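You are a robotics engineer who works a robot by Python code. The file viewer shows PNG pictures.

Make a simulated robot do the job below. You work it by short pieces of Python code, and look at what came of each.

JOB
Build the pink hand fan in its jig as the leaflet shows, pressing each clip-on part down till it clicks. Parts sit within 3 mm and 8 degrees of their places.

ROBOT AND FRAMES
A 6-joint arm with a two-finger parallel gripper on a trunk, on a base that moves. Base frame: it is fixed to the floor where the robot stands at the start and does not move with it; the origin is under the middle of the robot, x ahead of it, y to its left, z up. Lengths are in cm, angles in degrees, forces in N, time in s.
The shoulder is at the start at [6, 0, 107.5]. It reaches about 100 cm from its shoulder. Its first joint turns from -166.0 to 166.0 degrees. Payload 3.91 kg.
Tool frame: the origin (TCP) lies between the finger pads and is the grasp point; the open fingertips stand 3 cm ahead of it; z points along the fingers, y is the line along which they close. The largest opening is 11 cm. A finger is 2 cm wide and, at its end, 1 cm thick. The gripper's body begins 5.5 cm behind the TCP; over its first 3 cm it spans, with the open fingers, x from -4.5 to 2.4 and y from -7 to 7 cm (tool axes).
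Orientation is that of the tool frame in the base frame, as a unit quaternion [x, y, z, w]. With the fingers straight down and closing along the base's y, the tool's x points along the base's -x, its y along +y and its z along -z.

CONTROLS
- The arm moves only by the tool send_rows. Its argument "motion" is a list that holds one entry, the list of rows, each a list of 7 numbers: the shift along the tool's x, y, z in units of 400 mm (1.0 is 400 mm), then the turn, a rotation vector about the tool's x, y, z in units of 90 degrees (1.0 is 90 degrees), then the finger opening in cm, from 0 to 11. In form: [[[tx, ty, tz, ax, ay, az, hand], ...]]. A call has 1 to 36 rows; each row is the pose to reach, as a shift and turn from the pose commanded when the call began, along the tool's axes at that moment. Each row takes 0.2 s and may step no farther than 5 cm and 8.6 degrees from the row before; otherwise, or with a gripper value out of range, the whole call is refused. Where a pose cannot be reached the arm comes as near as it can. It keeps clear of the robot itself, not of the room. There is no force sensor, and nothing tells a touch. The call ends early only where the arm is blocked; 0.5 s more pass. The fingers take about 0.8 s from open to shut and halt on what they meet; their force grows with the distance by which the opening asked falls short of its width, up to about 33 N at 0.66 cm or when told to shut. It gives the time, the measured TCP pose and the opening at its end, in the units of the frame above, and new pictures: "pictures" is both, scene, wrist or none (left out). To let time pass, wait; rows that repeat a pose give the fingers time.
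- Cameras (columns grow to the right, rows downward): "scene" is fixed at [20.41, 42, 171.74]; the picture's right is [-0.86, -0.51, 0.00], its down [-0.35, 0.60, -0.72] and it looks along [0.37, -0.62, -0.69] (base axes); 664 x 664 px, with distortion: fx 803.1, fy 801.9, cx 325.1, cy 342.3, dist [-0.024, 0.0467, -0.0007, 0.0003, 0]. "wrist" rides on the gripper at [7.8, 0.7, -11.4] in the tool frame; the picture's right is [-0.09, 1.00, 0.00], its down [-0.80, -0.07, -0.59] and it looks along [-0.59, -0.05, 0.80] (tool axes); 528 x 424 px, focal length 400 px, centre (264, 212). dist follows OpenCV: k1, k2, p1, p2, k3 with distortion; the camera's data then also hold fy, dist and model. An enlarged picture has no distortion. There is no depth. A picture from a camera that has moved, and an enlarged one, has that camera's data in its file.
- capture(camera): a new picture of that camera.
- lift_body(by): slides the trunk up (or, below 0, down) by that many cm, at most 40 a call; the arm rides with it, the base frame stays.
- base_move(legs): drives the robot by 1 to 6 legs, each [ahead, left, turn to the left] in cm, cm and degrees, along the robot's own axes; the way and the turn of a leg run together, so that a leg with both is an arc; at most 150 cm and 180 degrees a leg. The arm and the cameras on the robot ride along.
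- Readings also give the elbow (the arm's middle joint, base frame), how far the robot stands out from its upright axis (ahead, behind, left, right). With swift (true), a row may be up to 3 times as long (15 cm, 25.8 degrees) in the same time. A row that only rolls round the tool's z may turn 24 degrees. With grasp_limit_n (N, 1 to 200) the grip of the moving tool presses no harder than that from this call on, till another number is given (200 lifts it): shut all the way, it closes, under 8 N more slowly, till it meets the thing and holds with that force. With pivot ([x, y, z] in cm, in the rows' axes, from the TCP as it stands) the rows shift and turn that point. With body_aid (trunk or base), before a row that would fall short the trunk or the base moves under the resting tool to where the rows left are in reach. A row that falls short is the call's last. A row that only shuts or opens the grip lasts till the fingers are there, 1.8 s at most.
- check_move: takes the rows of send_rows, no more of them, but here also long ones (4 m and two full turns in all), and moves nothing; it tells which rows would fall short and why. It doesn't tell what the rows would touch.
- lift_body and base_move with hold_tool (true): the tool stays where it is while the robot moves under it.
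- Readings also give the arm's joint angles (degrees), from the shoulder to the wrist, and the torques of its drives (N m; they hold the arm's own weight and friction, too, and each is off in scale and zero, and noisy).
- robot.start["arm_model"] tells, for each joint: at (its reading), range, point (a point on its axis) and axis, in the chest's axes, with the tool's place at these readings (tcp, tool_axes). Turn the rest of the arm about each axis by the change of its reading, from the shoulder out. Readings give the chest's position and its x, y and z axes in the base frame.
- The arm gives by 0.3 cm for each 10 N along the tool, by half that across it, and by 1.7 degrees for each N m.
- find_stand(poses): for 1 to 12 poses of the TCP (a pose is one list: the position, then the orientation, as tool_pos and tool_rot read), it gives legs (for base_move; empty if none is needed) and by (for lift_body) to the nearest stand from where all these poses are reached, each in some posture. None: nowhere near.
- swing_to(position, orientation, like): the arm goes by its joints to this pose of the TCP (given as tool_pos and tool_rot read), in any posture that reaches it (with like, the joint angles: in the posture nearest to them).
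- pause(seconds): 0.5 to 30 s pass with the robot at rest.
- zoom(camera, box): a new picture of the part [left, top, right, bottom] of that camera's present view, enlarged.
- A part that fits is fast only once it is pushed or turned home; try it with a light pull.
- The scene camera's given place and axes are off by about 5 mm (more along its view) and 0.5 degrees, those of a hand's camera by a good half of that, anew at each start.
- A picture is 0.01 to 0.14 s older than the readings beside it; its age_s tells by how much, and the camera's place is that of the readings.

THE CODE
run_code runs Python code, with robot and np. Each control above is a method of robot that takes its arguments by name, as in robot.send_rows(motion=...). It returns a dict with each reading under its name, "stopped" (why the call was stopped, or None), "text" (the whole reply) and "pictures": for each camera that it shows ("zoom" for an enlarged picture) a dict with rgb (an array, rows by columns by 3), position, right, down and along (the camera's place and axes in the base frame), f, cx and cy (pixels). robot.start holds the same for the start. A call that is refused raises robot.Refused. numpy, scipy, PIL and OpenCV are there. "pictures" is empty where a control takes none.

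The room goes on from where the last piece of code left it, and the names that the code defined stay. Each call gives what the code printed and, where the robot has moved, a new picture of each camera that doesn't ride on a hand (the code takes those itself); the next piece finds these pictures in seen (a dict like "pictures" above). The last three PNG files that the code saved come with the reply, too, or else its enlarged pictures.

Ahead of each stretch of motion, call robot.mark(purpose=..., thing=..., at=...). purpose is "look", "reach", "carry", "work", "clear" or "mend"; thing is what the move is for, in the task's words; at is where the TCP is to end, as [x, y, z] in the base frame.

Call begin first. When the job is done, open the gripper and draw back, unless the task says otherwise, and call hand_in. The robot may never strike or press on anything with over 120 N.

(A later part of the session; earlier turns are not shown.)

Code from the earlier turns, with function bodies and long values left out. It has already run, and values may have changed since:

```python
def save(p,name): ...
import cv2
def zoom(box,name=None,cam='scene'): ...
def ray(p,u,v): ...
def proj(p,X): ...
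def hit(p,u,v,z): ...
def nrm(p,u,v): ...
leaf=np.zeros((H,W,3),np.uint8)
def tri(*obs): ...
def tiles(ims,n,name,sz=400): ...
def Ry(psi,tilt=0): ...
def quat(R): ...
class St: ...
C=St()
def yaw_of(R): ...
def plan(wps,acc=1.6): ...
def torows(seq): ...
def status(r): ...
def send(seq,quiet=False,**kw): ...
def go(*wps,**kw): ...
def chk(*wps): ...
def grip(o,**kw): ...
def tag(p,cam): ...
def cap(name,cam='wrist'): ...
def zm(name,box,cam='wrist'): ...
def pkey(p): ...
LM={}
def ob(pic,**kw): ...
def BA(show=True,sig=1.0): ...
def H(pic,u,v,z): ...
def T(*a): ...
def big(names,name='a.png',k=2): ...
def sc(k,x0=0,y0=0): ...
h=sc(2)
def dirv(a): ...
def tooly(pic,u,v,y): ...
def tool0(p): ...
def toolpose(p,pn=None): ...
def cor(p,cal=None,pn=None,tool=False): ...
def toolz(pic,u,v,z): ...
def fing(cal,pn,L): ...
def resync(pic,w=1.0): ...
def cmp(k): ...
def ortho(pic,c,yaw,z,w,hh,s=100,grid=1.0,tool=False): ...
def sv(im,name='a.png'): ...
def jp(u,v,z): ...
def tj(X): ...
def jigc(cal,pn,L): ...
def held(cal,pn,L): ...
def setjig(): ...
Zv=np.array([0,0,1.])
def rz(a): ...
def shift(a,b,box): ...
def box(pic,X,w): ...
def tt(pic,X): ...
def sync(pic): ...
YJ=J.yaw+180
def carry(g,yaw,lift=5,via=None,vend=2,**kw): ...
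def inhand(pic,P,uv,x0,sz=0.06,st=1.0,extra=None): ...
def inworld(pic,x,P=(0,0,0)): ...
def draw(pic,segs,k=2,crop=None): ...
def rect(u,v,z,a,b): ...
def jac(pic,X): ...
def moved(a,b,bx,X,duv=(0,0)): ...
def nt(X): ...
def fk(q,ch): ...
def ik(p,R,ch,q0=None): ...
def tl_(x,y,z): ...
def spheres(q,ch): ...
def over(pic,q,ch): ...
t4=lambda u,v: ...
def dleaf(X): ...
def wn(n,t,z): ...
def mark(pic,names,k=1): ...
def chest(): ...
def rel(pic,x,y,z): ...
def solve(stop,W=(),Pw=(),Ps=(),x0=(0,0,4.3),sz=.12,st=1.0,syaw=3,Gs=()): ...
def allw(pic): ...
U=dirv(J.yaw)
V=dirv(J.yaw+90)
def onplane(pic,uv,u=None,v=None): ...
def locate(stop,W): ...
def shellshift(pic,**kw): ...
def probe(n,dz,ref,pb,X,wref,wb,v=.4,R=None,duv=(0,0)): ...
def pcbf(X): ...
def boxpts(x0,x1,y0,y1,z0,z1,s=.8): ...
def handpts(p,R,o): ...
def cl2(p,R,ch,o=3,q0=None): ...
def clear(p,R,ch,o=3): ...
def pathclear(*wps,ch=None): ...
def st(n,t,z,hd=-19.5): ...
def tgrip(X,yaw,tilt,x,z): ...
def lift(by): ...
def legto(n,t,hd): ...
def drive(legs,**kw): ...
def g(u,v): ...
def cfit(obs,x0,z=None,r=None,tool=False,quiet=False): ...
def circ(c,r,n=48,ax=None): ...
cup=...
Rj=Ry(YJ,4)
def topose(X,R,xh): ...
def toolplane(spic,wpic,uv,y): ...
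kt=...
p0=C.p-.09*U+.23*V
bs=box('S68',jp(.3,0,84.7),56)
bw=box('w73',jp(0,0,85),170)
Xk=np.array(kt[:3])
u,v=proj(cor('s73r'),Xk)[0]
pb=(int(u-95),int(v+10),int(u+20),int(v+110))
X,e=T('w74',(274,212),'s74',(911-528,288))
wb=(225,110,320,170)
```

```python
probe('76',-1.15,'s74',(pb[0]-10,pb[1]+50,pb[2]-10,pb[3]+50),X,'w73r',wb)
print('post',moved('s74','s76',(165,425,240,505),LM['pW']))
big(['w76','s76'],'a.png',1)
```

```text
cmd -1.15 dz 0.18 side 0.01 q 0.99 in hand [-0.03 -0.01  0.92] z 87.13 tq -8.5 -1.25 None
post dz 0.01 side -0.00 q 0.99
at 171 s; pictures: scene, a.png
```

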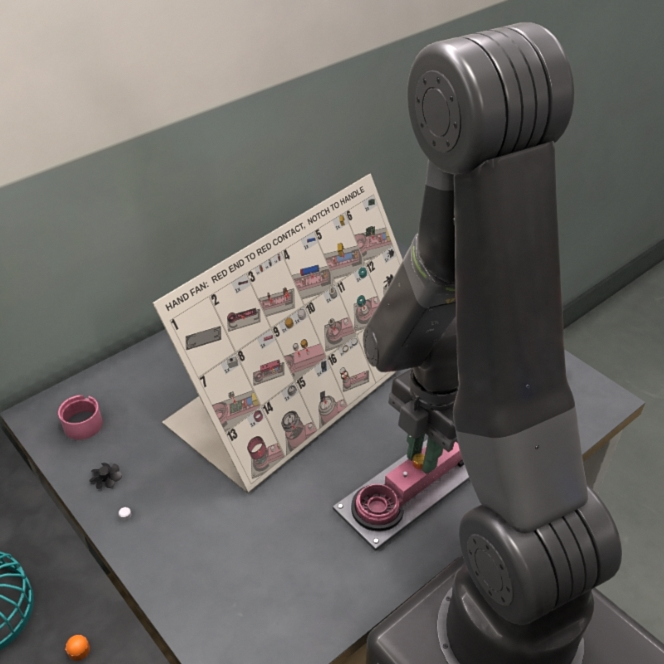

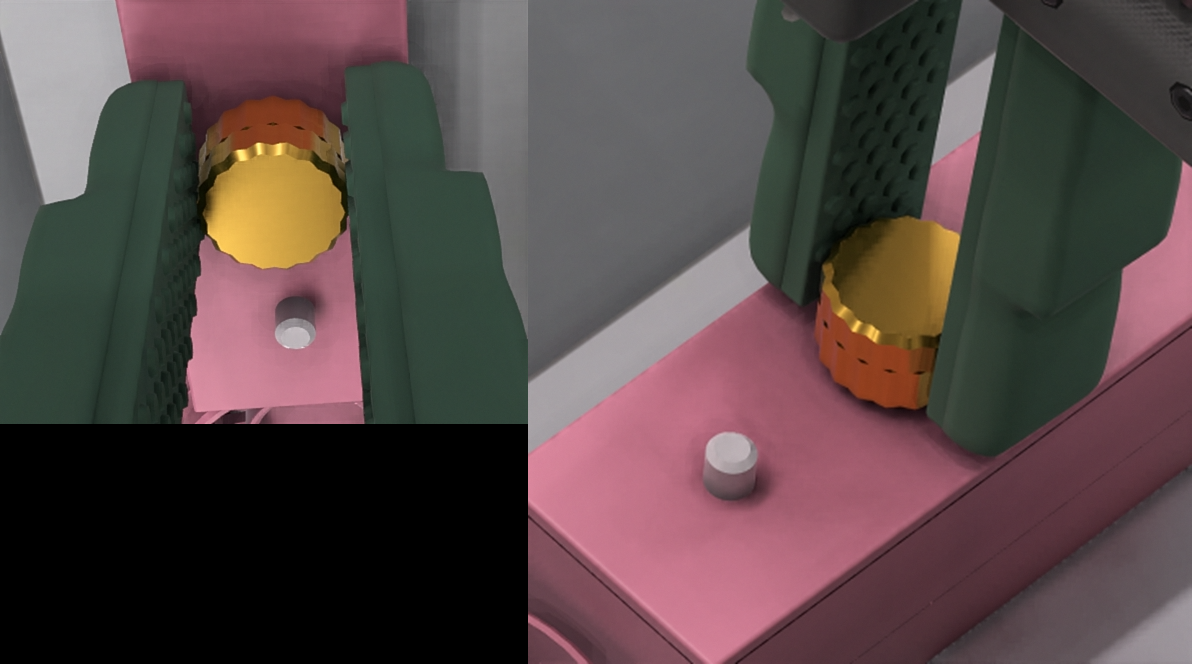

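```python
robot.mark(purpose='mend',thing='gold knob',at=[float(x) for x in jp(.98,.03,87.0)])
cur=topose(jp(.99,.03,85.32),Rj,(-.49,.017,2.01));tgt=jp(.98,.03,87.38);print(tj(cur))
pn_=C.p+tgt-cur
grip(2.7,quiet=True);go(dict(p=pn_,yaw=YJ,v=.6),quiet=True)
zm('s77o',bs,'scene')
grip(1.1)
p0=C.p.copy();zm('s77',bs,'scene');zm('w77',bw)
print('knob vs 74',moved('s74','s77o',(308,282,390,382),X),moved('s74','s77',(308,282,390,382),X))
big(['w77','s77o','s77'],'a.png',1)
```

```text
[1.620e+00 5.000e-02 8.729e+01]
t 173.9 pos [43.28, -23.36, 87.32] err [-0.    0.25 -0.03] yaw 69.89 roterr [-0.03 -0.16  0.11] open 1.87 stop None 
  j [8.4, 29.9, 0.0, 128.7, 0.4, 21.2, -98.1] tq [0.48, -8.84, 0.2, -1.5, -0.22, 0.07, 0.03] trunk [18.06, -3.7, 103.41]
knob vs 74 dz 0.07 side 0.02 q 0.45 dz 0.03 side -0.01 q 0.59
at 174 s; pictures: scene, a.png
```

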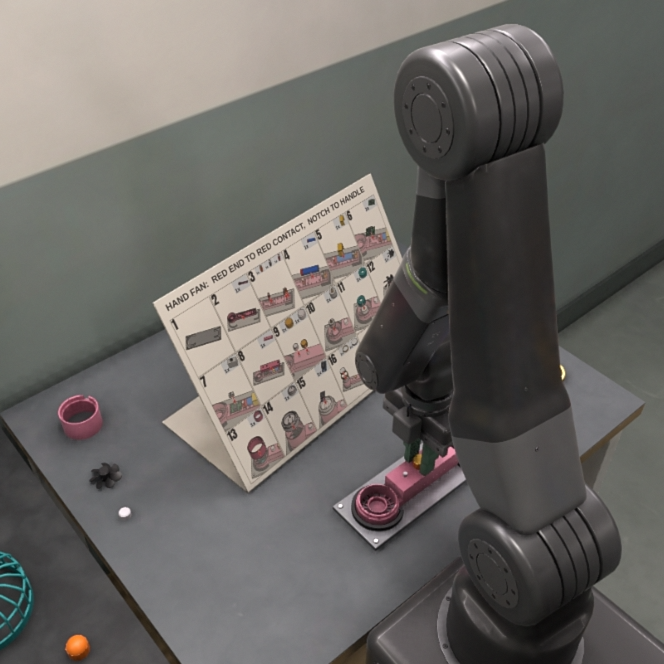

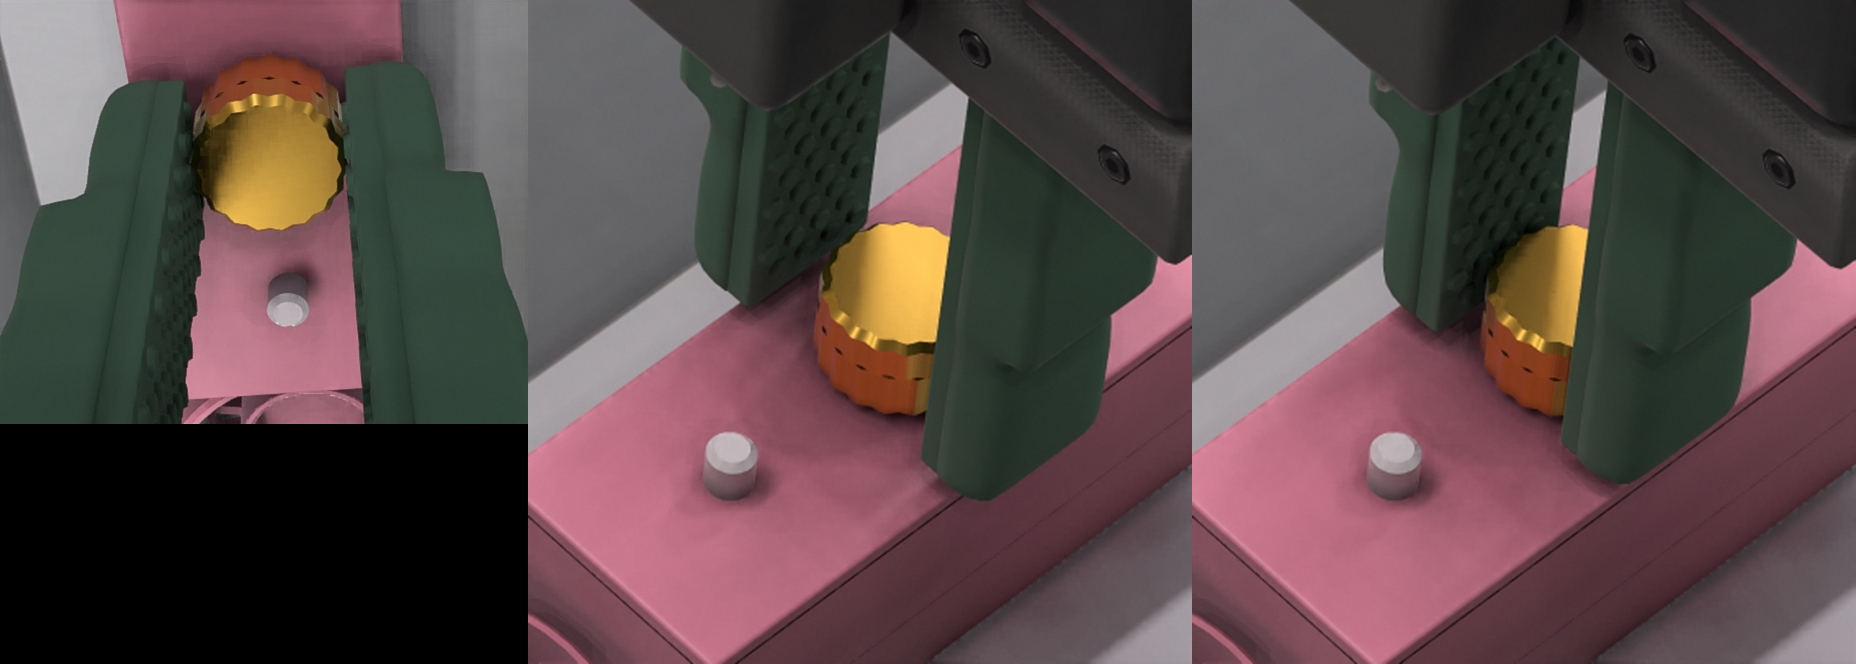

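```python
robot.mark(purpose='work',thing='gold knob',at=[float(x) for x in p0-.25*Zv])
pb=(285,250,375,400);wb=(220,60,320,125)
probe('78',-.95,'s77',pb,X,'w77',wb)
big(['w78','s78'],'a.png',1)
```

```text
cmd -0.95 dz -0.11 side -0.00 q 0.99 in hand [0.42 6.74 0.97] z 87.01 tq -4.21 -0.09 None
at 175 s; pictures: scene, a.png
```

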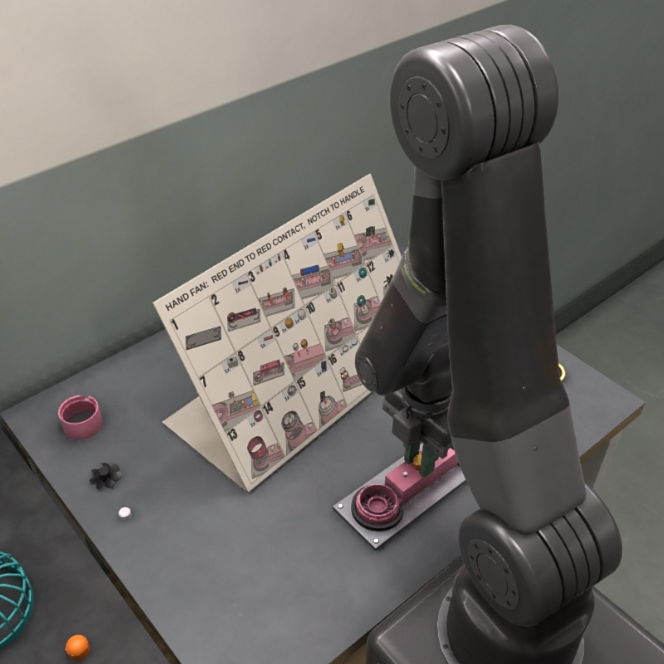

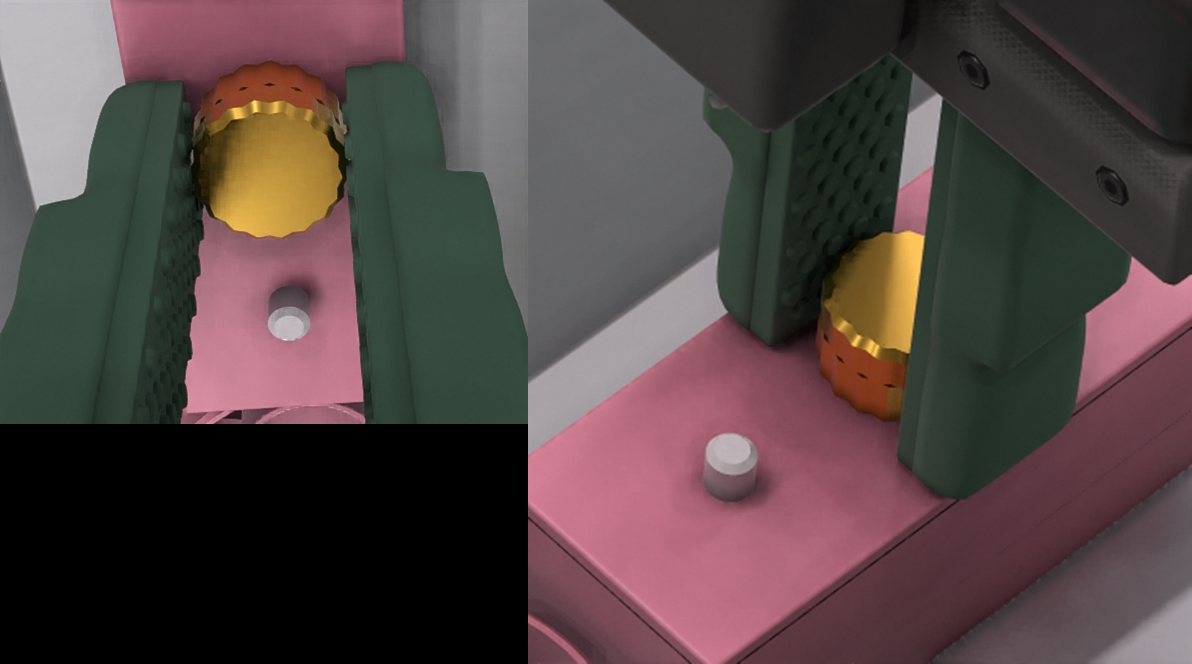

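```python
probe('79',-.05,'s77',pb,X,'w77',wb)
print('post',moved('s77','s79',(165,425,240,505),LM['pW']))
big(['w79','s79'],'a.png',1)
```

```text
cmd -0.05 dz 0.21 side -0.05 q 0.99 in hand [0.44 6.76 0.97] z 87.25 tq -8.53 -1.63 None
post dz 0.31 side -0.05 q 0.99
at 176 s; pictures: scene, a.png
```

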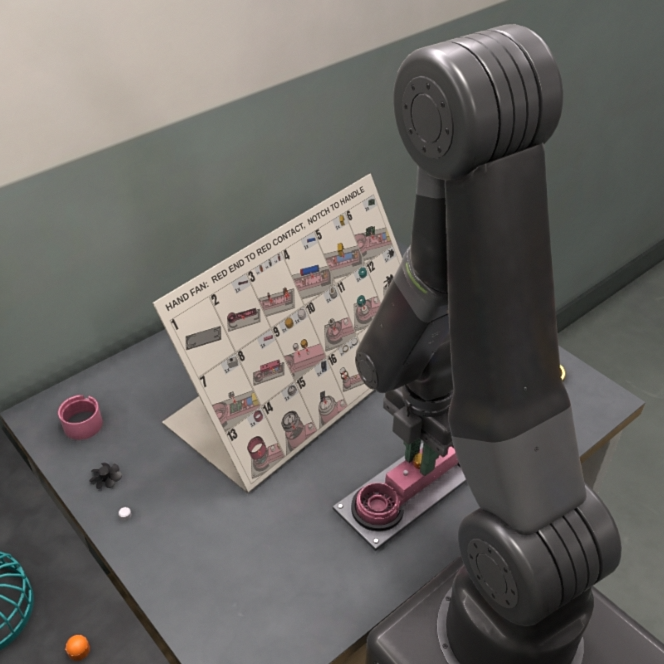

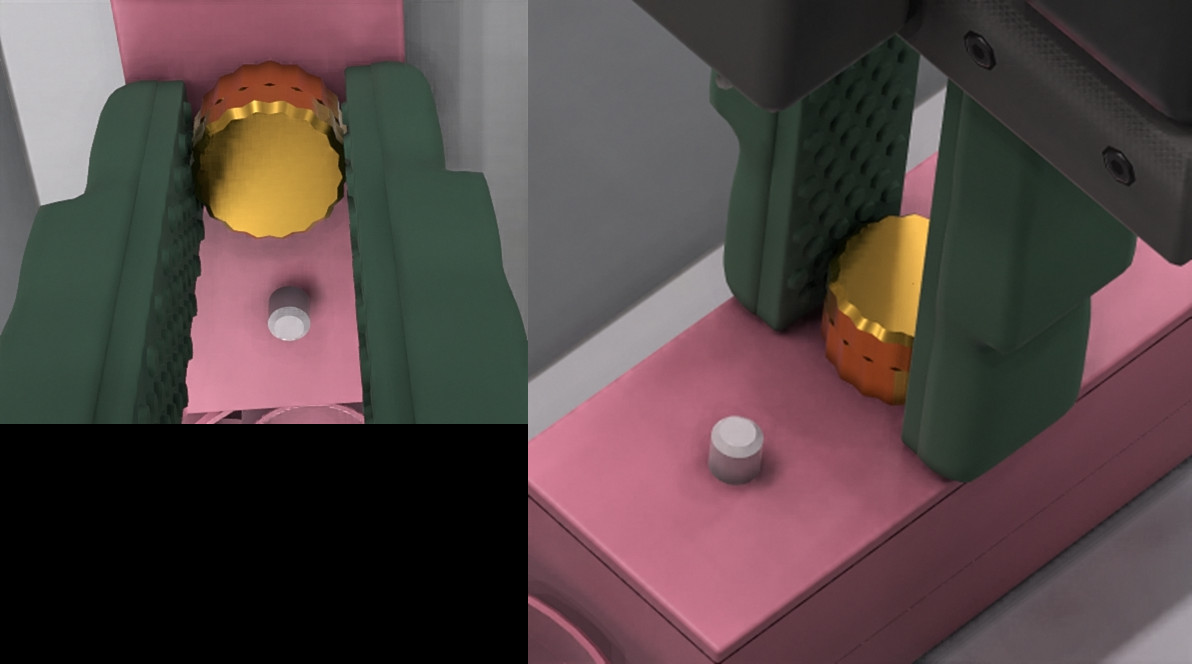

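```python
robot.mark(purpose='clear',thing='gold knob',at=[float(x) for x in p0-.36*Zv])
go(dict(p=p0-.36*Zv,v=.5),quiet=True);grip(2.9,quiet=True)
BT=np.array([75.42,1.36,80.82])
gb=BT+np.array([0,0,2.55])
robot.mark(purpose='reach',thing='white button',at=[float(x) for x in gb])
wps=[dict(p=C.p+3.5*Zv,r=2.5),dict(p=wn(57,16,90.5),yaw=55,r=10,o=3.0),dict(p=gb+3*Zv,yaw=45)]
pathclear(*wps)
go(*wps)
cap('w80');zm('w80a',box('w80',BT,110));zm('w80i',box('w80',[82,-2.2,80.5],150));zm('s80',box('S68',jp(-2,0,83.5),100),'scene')
big(['w80','w80a','s80'],'a.png',1)
```

```text
rows 13 ikerr 0.00 arm 8.5@9 hand 3.9@8 wall 21.8 qmin [-34.  24.  84.  -0.  23. -98.] qmax [  8.  49. 128.  -0.  46. -30.]
t 181.2 pos [75.4, 1.38, 86.51] err [-0.02  0.02  0.14] yaw 45.03 roterr [-0.3   0.12  0.03] open 2.89 stop None 
  j [-34.6, 48.8, 0.0, 85.0, -0.2, 46.2, -29.8] tq [0.28, -16.28, 0.04, -3.58, -0.55, -0.09, -0.03] trunk [18.1, -3.6, 103.38]
at 181 s; pictures: scene, a.png
```

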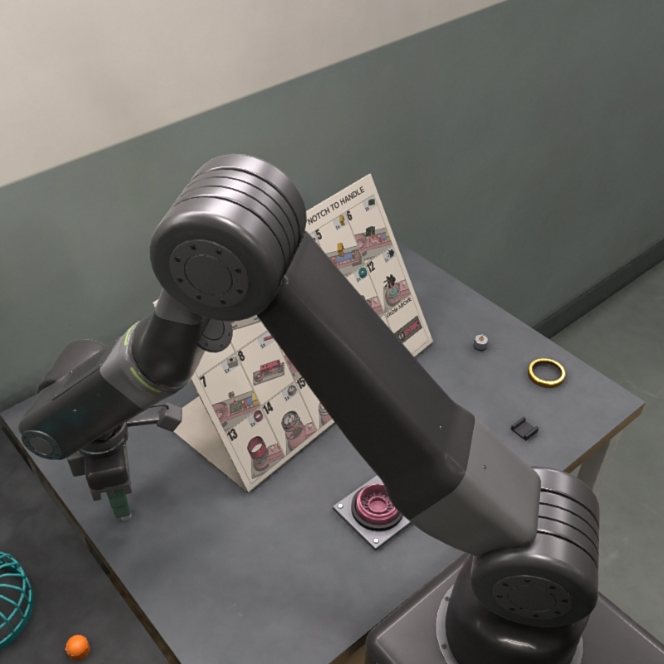

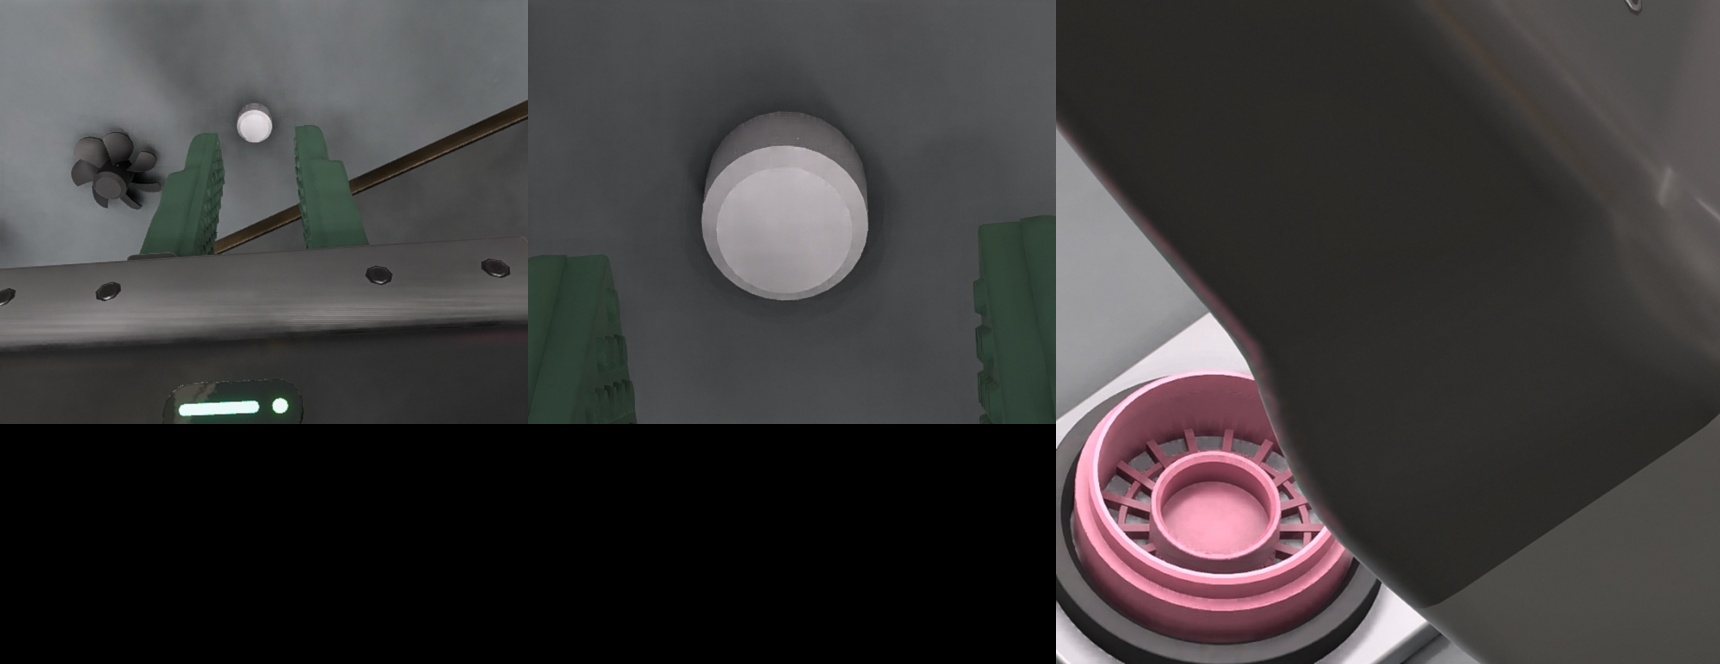

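```python
print(T('w80a',(256.5,230),'z_button',(320,305)),T('w80a',(256.5,230),'w19b',(229,236)))
bt=cfit([('w80a',[(174,223),(340,220),(256,146),(257,300)]),('z_button',[(231,334),(415,300),(305,393),(340,240)]),('w19b',[(141,203),(332,252),(205,150),(270,304)])],[75.4,1.36,80.7,.8])
bb=cfit([('w80a',[(256,111),(215,122),(297,122),(187,152),(326,152)]),('z_button',[(325,448),(280,435),(380,432),(420,392)]),('w19b',[(253,101),(310,116),(355,158),(369,197)])],[75.4,1.36,79.8,.8])
print(tt('w80',H('w80a',256.5,230,80.82)),toolpose('w80')[0])
big(['w80i','z_imp','w19i'],'a.png',1)
```

```text
(array([75.51,  1.36, 80.8 ]), [0.07, 0.07]) (array([75.52,  1.32, 80.95]), [0.02, 0.02])
circle [75.449  1.344 80.703  0.798] [-33.45  21.84  80.7 ] res [0.06, -0.05, -0.13, 0.13, -0.01, 0.02, 0.07, -0.06, -0.01, 0.0, -0.03, 0.02]
circle [75.441  1.369 79.73   0.73 ] [-33.47  21.82  79.73] res [-0.08, -0.0, -0.12, 0.09, -0.1, 0.03, 0.01, 0.02, 0.04, -0.02, -0.02, -0.01, 0.04]
[-0.203 -0.211  5.662] [75.29700096  1.42062371 86.482543  ]
at 181 s; pictures: a.png
```

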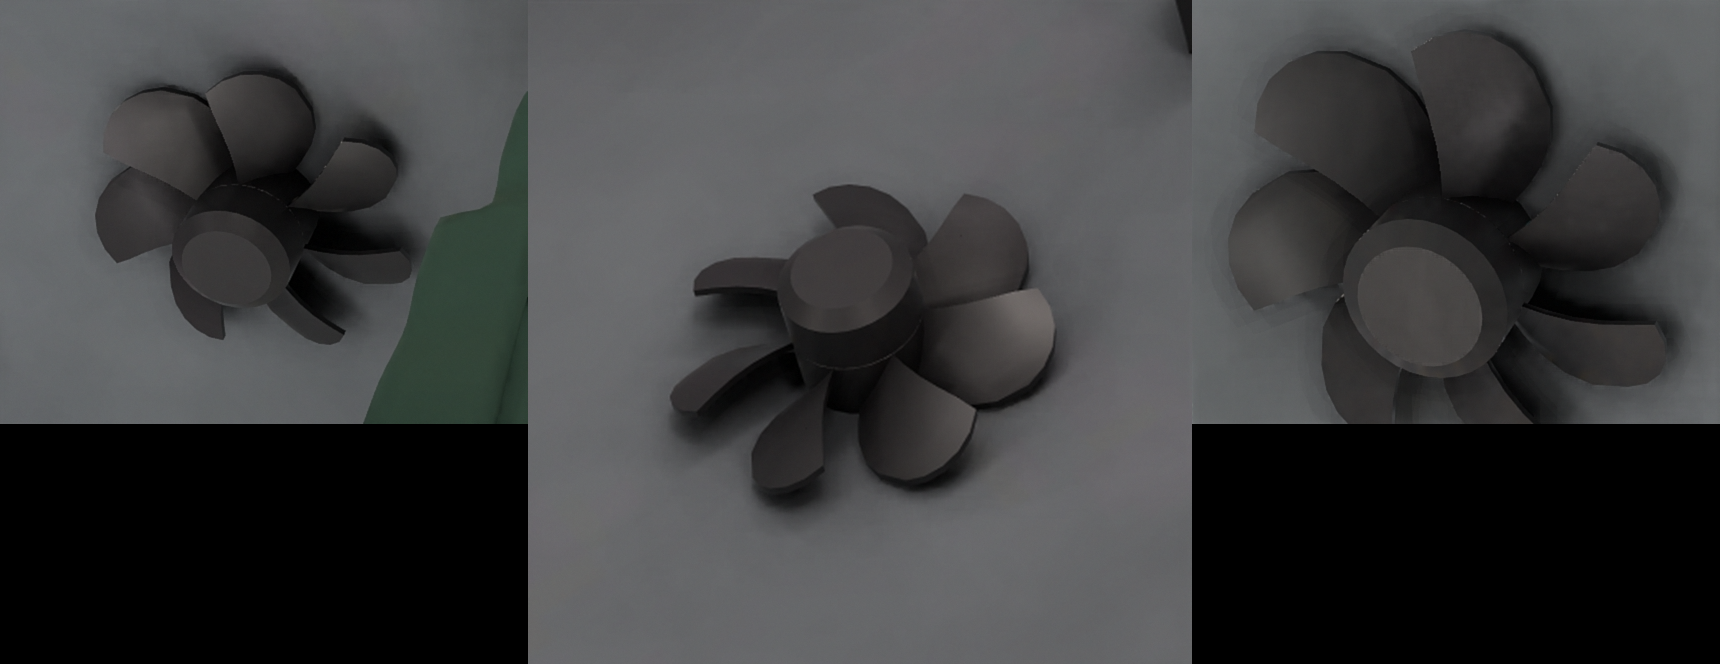

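```python
tp,tR=toolpose('w80');xb=tt('w80',H('w80a',256.5,230,80.92));print(xb)
go(dict(p=C.p+tR@(xb-np.array([0,0,2.43+1.2])),r=.8,v=2),dict(p=C.p+tR@(xb-np.array([0,0,2.43])),v=1),quiet=True)
grip(.8)
cap('w81');zm('w81a',box('w81',BT,130));zm('s81',box('S68',BT+.8*Zv,50),'scene')
big(['w81a','s81'],'a.png',1)
```

```text
[-0.153 -0.204  5.562]
t 183.1 pos [75.57, 1.35, 83.28] err [-0.1   0.04  0.04] yaw 45.03 roterr [-0.3   0.12  0.03] open 1.5 stop None 
  j [-34.5, 52.3, 0.0, 84.7, -0.2, 43.1, -30.0] tq [0.64, -17.0, -0.2, -3.76, -0.59, 0.0, -0.07] trunk [18.11, -3.59, 103.38]
at 183 s; pictures: scene, a.png
```

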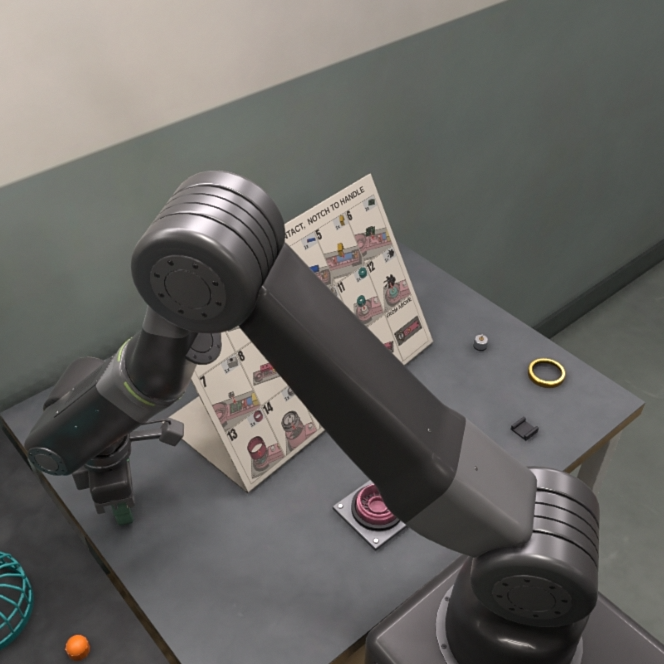

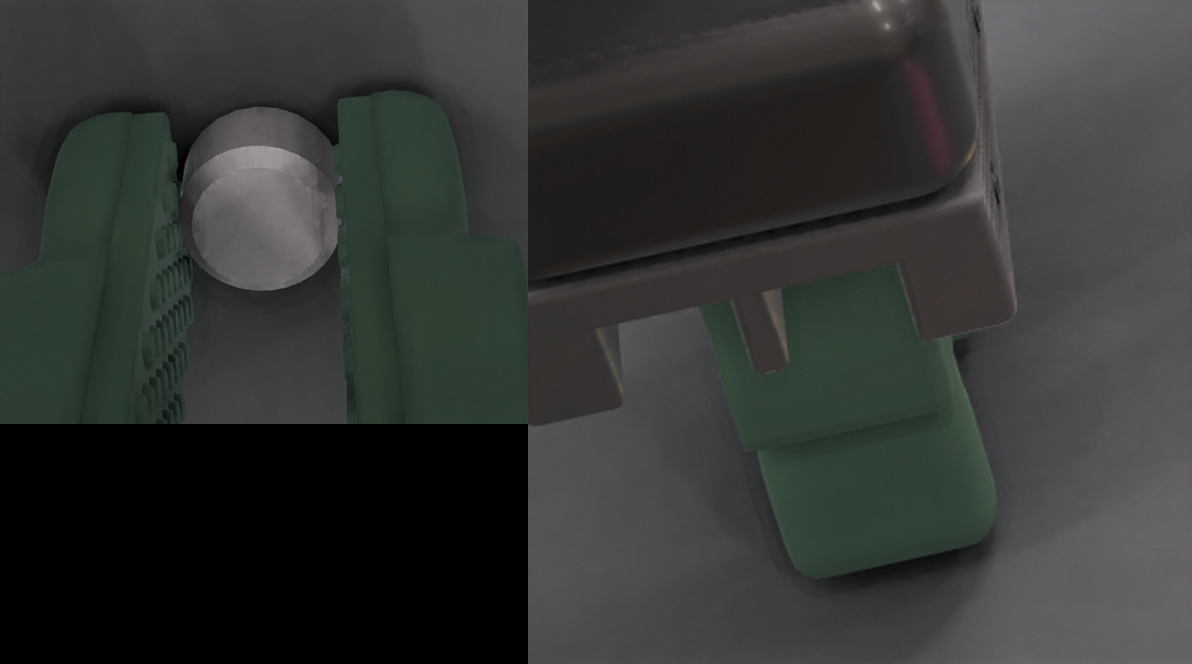

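```python
bh=toolz('w81a',260,227,2.43);print(bh)
pk=topose([*LM['pW'][:2],84.47+.55+1.0],Ry(YJ),bh)
robot.mark(purpose='carry',thing='white button',at=[float(x) for x in pk-1.1*Zv])
wps=[dict(p=C.p+4.5*Zv,r=2.5),dict(p=wn(57,16,91),yaw=55,r=10),dict(p=pk+2.5*Zv,yaw=YJ,r=2.5),dict(p=pk,v=2)]
pathclear(*wps);go(*wps)
cap('w82');bw=box('w82',jp(-2,0,85),190);bs=box('S68',jp(-1.3,0,84.7),56);zm('w82a',bw);zm('s82',bs,'scene')
big(['w82a','s82'],'a.png',2)
```

```text
[-7.80e-02  2.00e-03  2.43e+00]
rows 14 ikerr 0.00 arm 8.7@3 hand 4.1@4 wall 21.6 qmin [-34.  22.  84.  -0.  23. -92.] qmax [  2.  52. 130.  -0.  46. -30.]
t 186.9 pos [43.97, -21.0, 88.36] err [-0.07 -0.06 -0.09] yaw 69.64 roterr [-0.16  0.03 -0.14] open 1.51 stop None 
  j [2.2, 26.9, 0.0, 130.2, -0.5, 22.9, -90.9] tq [0.31, -8.26, 0.5, -1.08, -0.31, -0.03, 0.01] trunk [18.05, -3.84, 103.42]
at 187 s; pictures: scene
```

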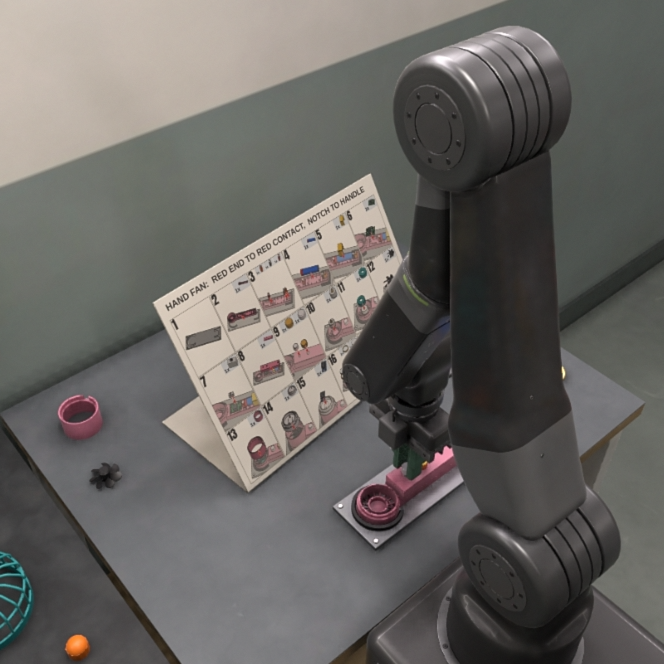

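View /workdir/runs/start0/a.png

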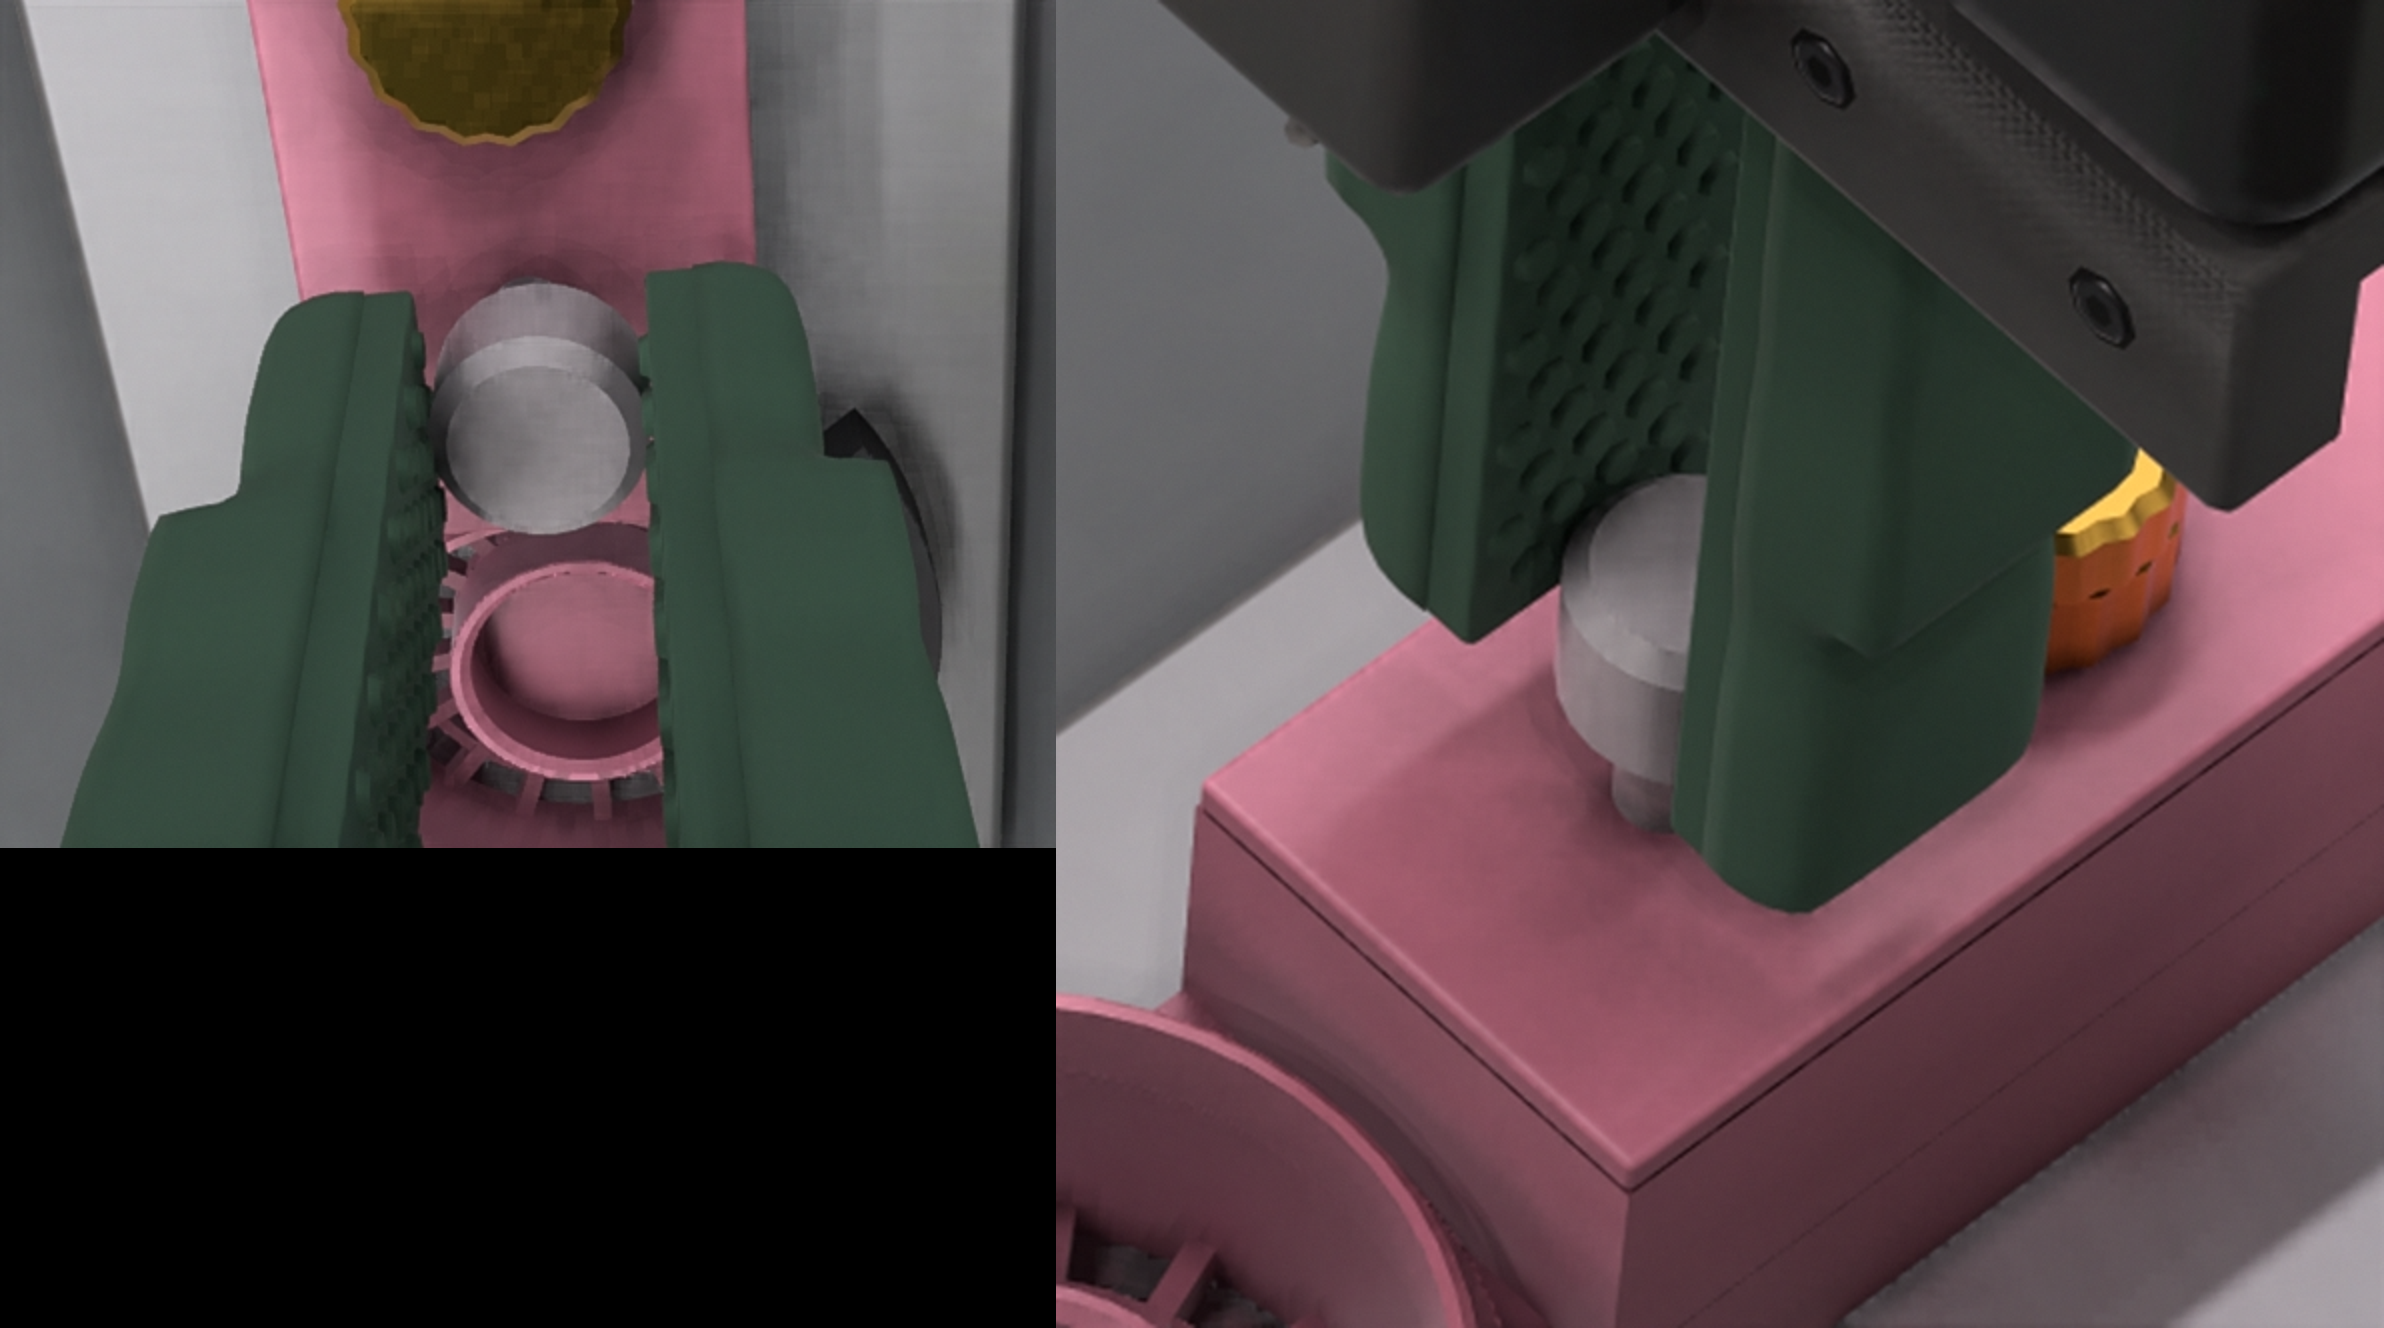

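```python
def cuv(pic,pts,c,r=None,z=None):
    x=cfit([(pic,pts)],[*c[:3],r or 1],z=c[2] if z is None else z,r=r,quiet=True);return proj(cor(pic),x[:3])[0]
LM['cup']=np.array(cup[:3]);LM['pWb']=H('w69a',*h(547,539),83.83)
ds=shellshift('s82',cvF=g(1208,786),cvN=g(1632,1166))
locate('w82',[('w82a',LM['cup']+ds,cuv('w82a',[h(451,672),h(578,562),h(582,780),h(490,592),h(490,752),h(655,765)],cup,cup[3])),('w82a',LM['pWb']+ds,h(527,277))])
bt=cfit([('w82a',[h(*p) for p in [(447,444),(630,440),(538,366),(540,519)]]),('s82',[g(*p) for p in [(1590,562),(1610,622),(1650,645),(1688,652),(1612,510)]])],[*pk[:2],86,.65])
bb=cfit([('w82a',[h(*p) for p in [(537,282),(480,298),(595,297),(450,335),(628,332)]]),('s82',[g(*p) for p in [(1560,700),(1580,740),(1620,770),(1674,783)]])],[*pk[:2],85,.8])
print(tt('w82',bt[:3]),tt('w82',bb[:3]),'post',tj(LM['pW']+ds))
```

```text
shell shift [0.114 0.01 ] [[-0.04, -0.1], [-0.02, -0.12]]
pose corr [ 0.02  0.06  0.04  0.02 -0.02 -0.03] res [-0.6, 0.3, 0.5, 0.0]
circle [ 43.959 -20.936  86.015   0.631] [-1.71 -0.09 86.01] res [-0.01, 0.03, -0.01, -0.03, 0.0, 0.03, 0.0, -0.03, 0.01]
circle [ 43.955 -20.931  84.978   0.761] [-1.72 -0.09 84.98] res [0.01, 0.01, 0.01, -0.03, -0.0, 0.0, 0.02, 0.01, -0.03]
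[-0.012 -0.019  2.348] [-0.019 -0.012  3.385] post [-1.700e+00  1.000e-02  8.447e+01]
at 187 s; pictures: none, as the robot has not moved
```

```python
p0=C.p+.01*U+.09*V;X=np.array(bt[:3]);pb=(255,240,315,385);wb=(228,150,312,255)
robot.mark(purpose='work',thing='white button',at=[float(x) for x in p0-1.05*Zv])
go(dict(p=p0-.3*Zv,v=.5,r=.15),dict(p=p0-1.75*Zv,v=.4),quiet=True)
zm('s83',bs,'scene');zm('w83',bw);r=C.last
print(moved('s82','s83',pb,X,(.01,.09)),shift('w82a','w83',wb),r['tool_pos'],r['joint torques'])
big(['w83','s83'],'a.png',1)
```

```text
dz -1.16 side -0.00 q 0.94 [0.35 2.46 0.81] [44.09, -20.86, 87.17] [0.58, -5.63, 0.64, 0.9, 0.12, 0.51, -0.07]
at 188 s; pictures: scene, a.png
```

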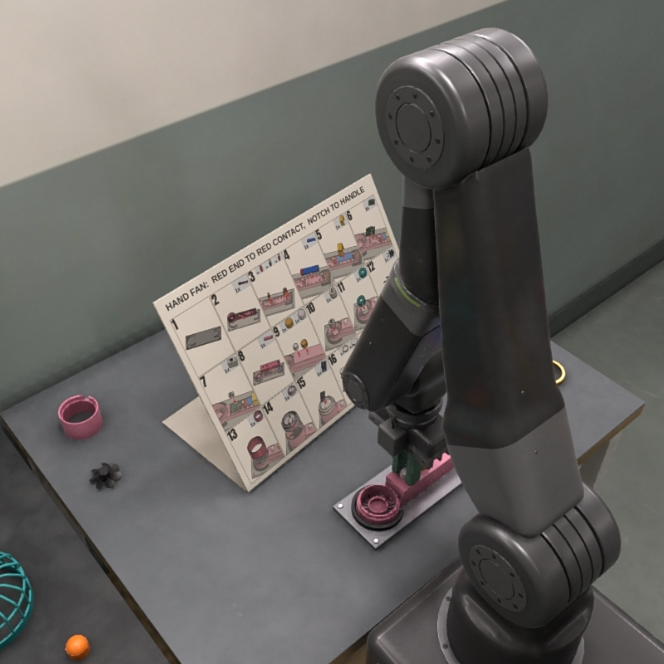

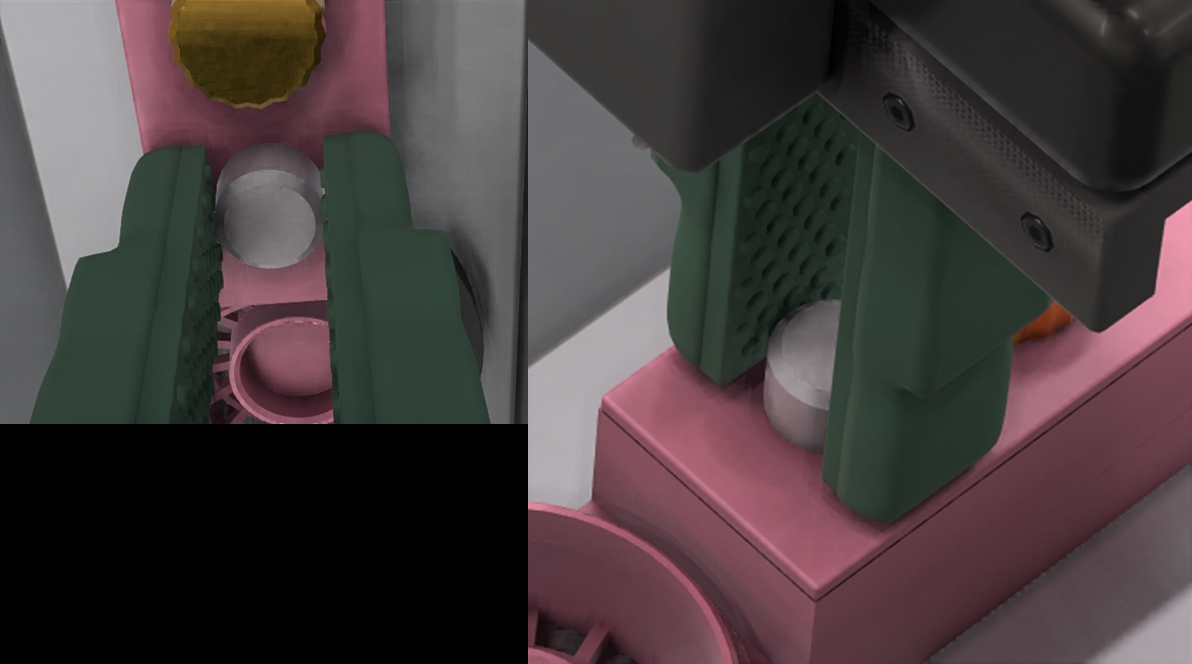

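```python
probe('84',-1.0,'s83',(240,310,310,445),X-1.16*Zv,'w83',wb)
print('cover',moved('s83','s84',(240,550,340,640),LM['cvN']))
big(['w84','s84'],'a.png',1)
```

```text
cmd -1.00 dz 0.21 side -0.05 q 0.99 in hand [-0.06 -0.1   0.99] z 87.34 tq -7.9 0.32 None
cover dz 0.20 side -0.05 q 0.98
at 189 s; pictures: scene, a.png
```

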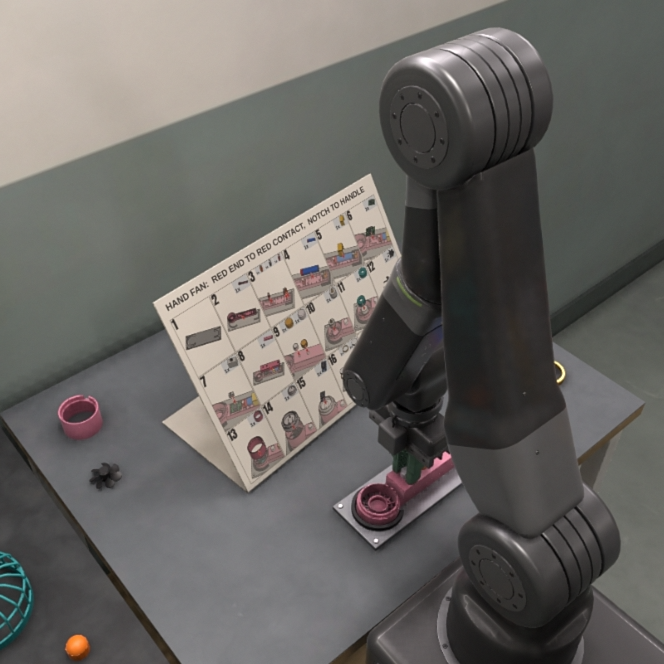

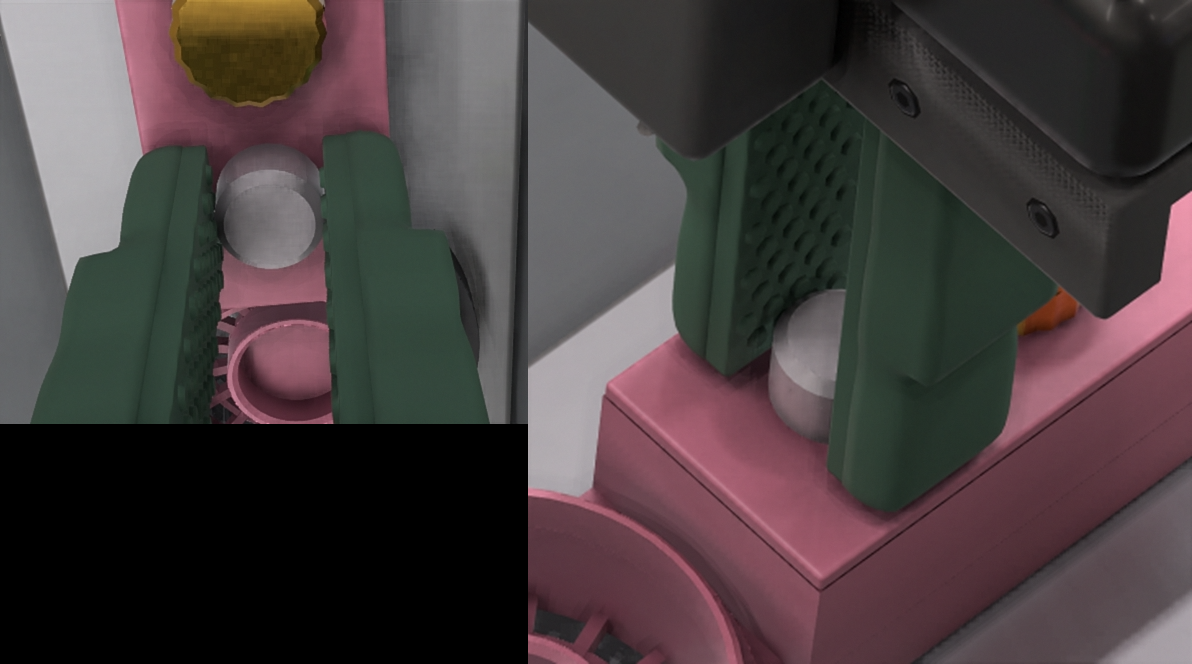

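```python
robot.mark(purpose='clear',thing='white button',at=[float(x) for x in p0-1.27*Zv])
go(dict(p=p0-1.27*Zv,v=.5),quiet=True);grip(2.6,quiet=True)
for y in (10,30,50,70): print(y,clear([46.3,-54.3,84.5],Ry(y),chest()))
L_=np.array(leaf);print(L_.shape)
a=cv2.resize(L_[780:1360,1490:2940],None,fx=1.2,fy=1.2,interpolation=cv2.INTER_CUBIC);sv(a,'a.png');big(['z_motor'],'b.png',1)
```

```text
10 err 0.0 j3 82 j5 45 j6 -68 arm 9.5 hand 6.3 wall 30.0
30 err 0.0 j3 82 j5 45 j6 -88 arm 9.5 hand 6.5 wall 30.0
50 err 0.0 j3 82 j5 45 j6 -108 arm 9.5 hand 5.9 wall 30.0
70 err 0.0 j3 82 j5 45 j6 -128 arm 9.5 hand 4.9 wall 30.0
(2000, 3000, 3)
at 190 s; pictures: scene, a.png, b.png
```

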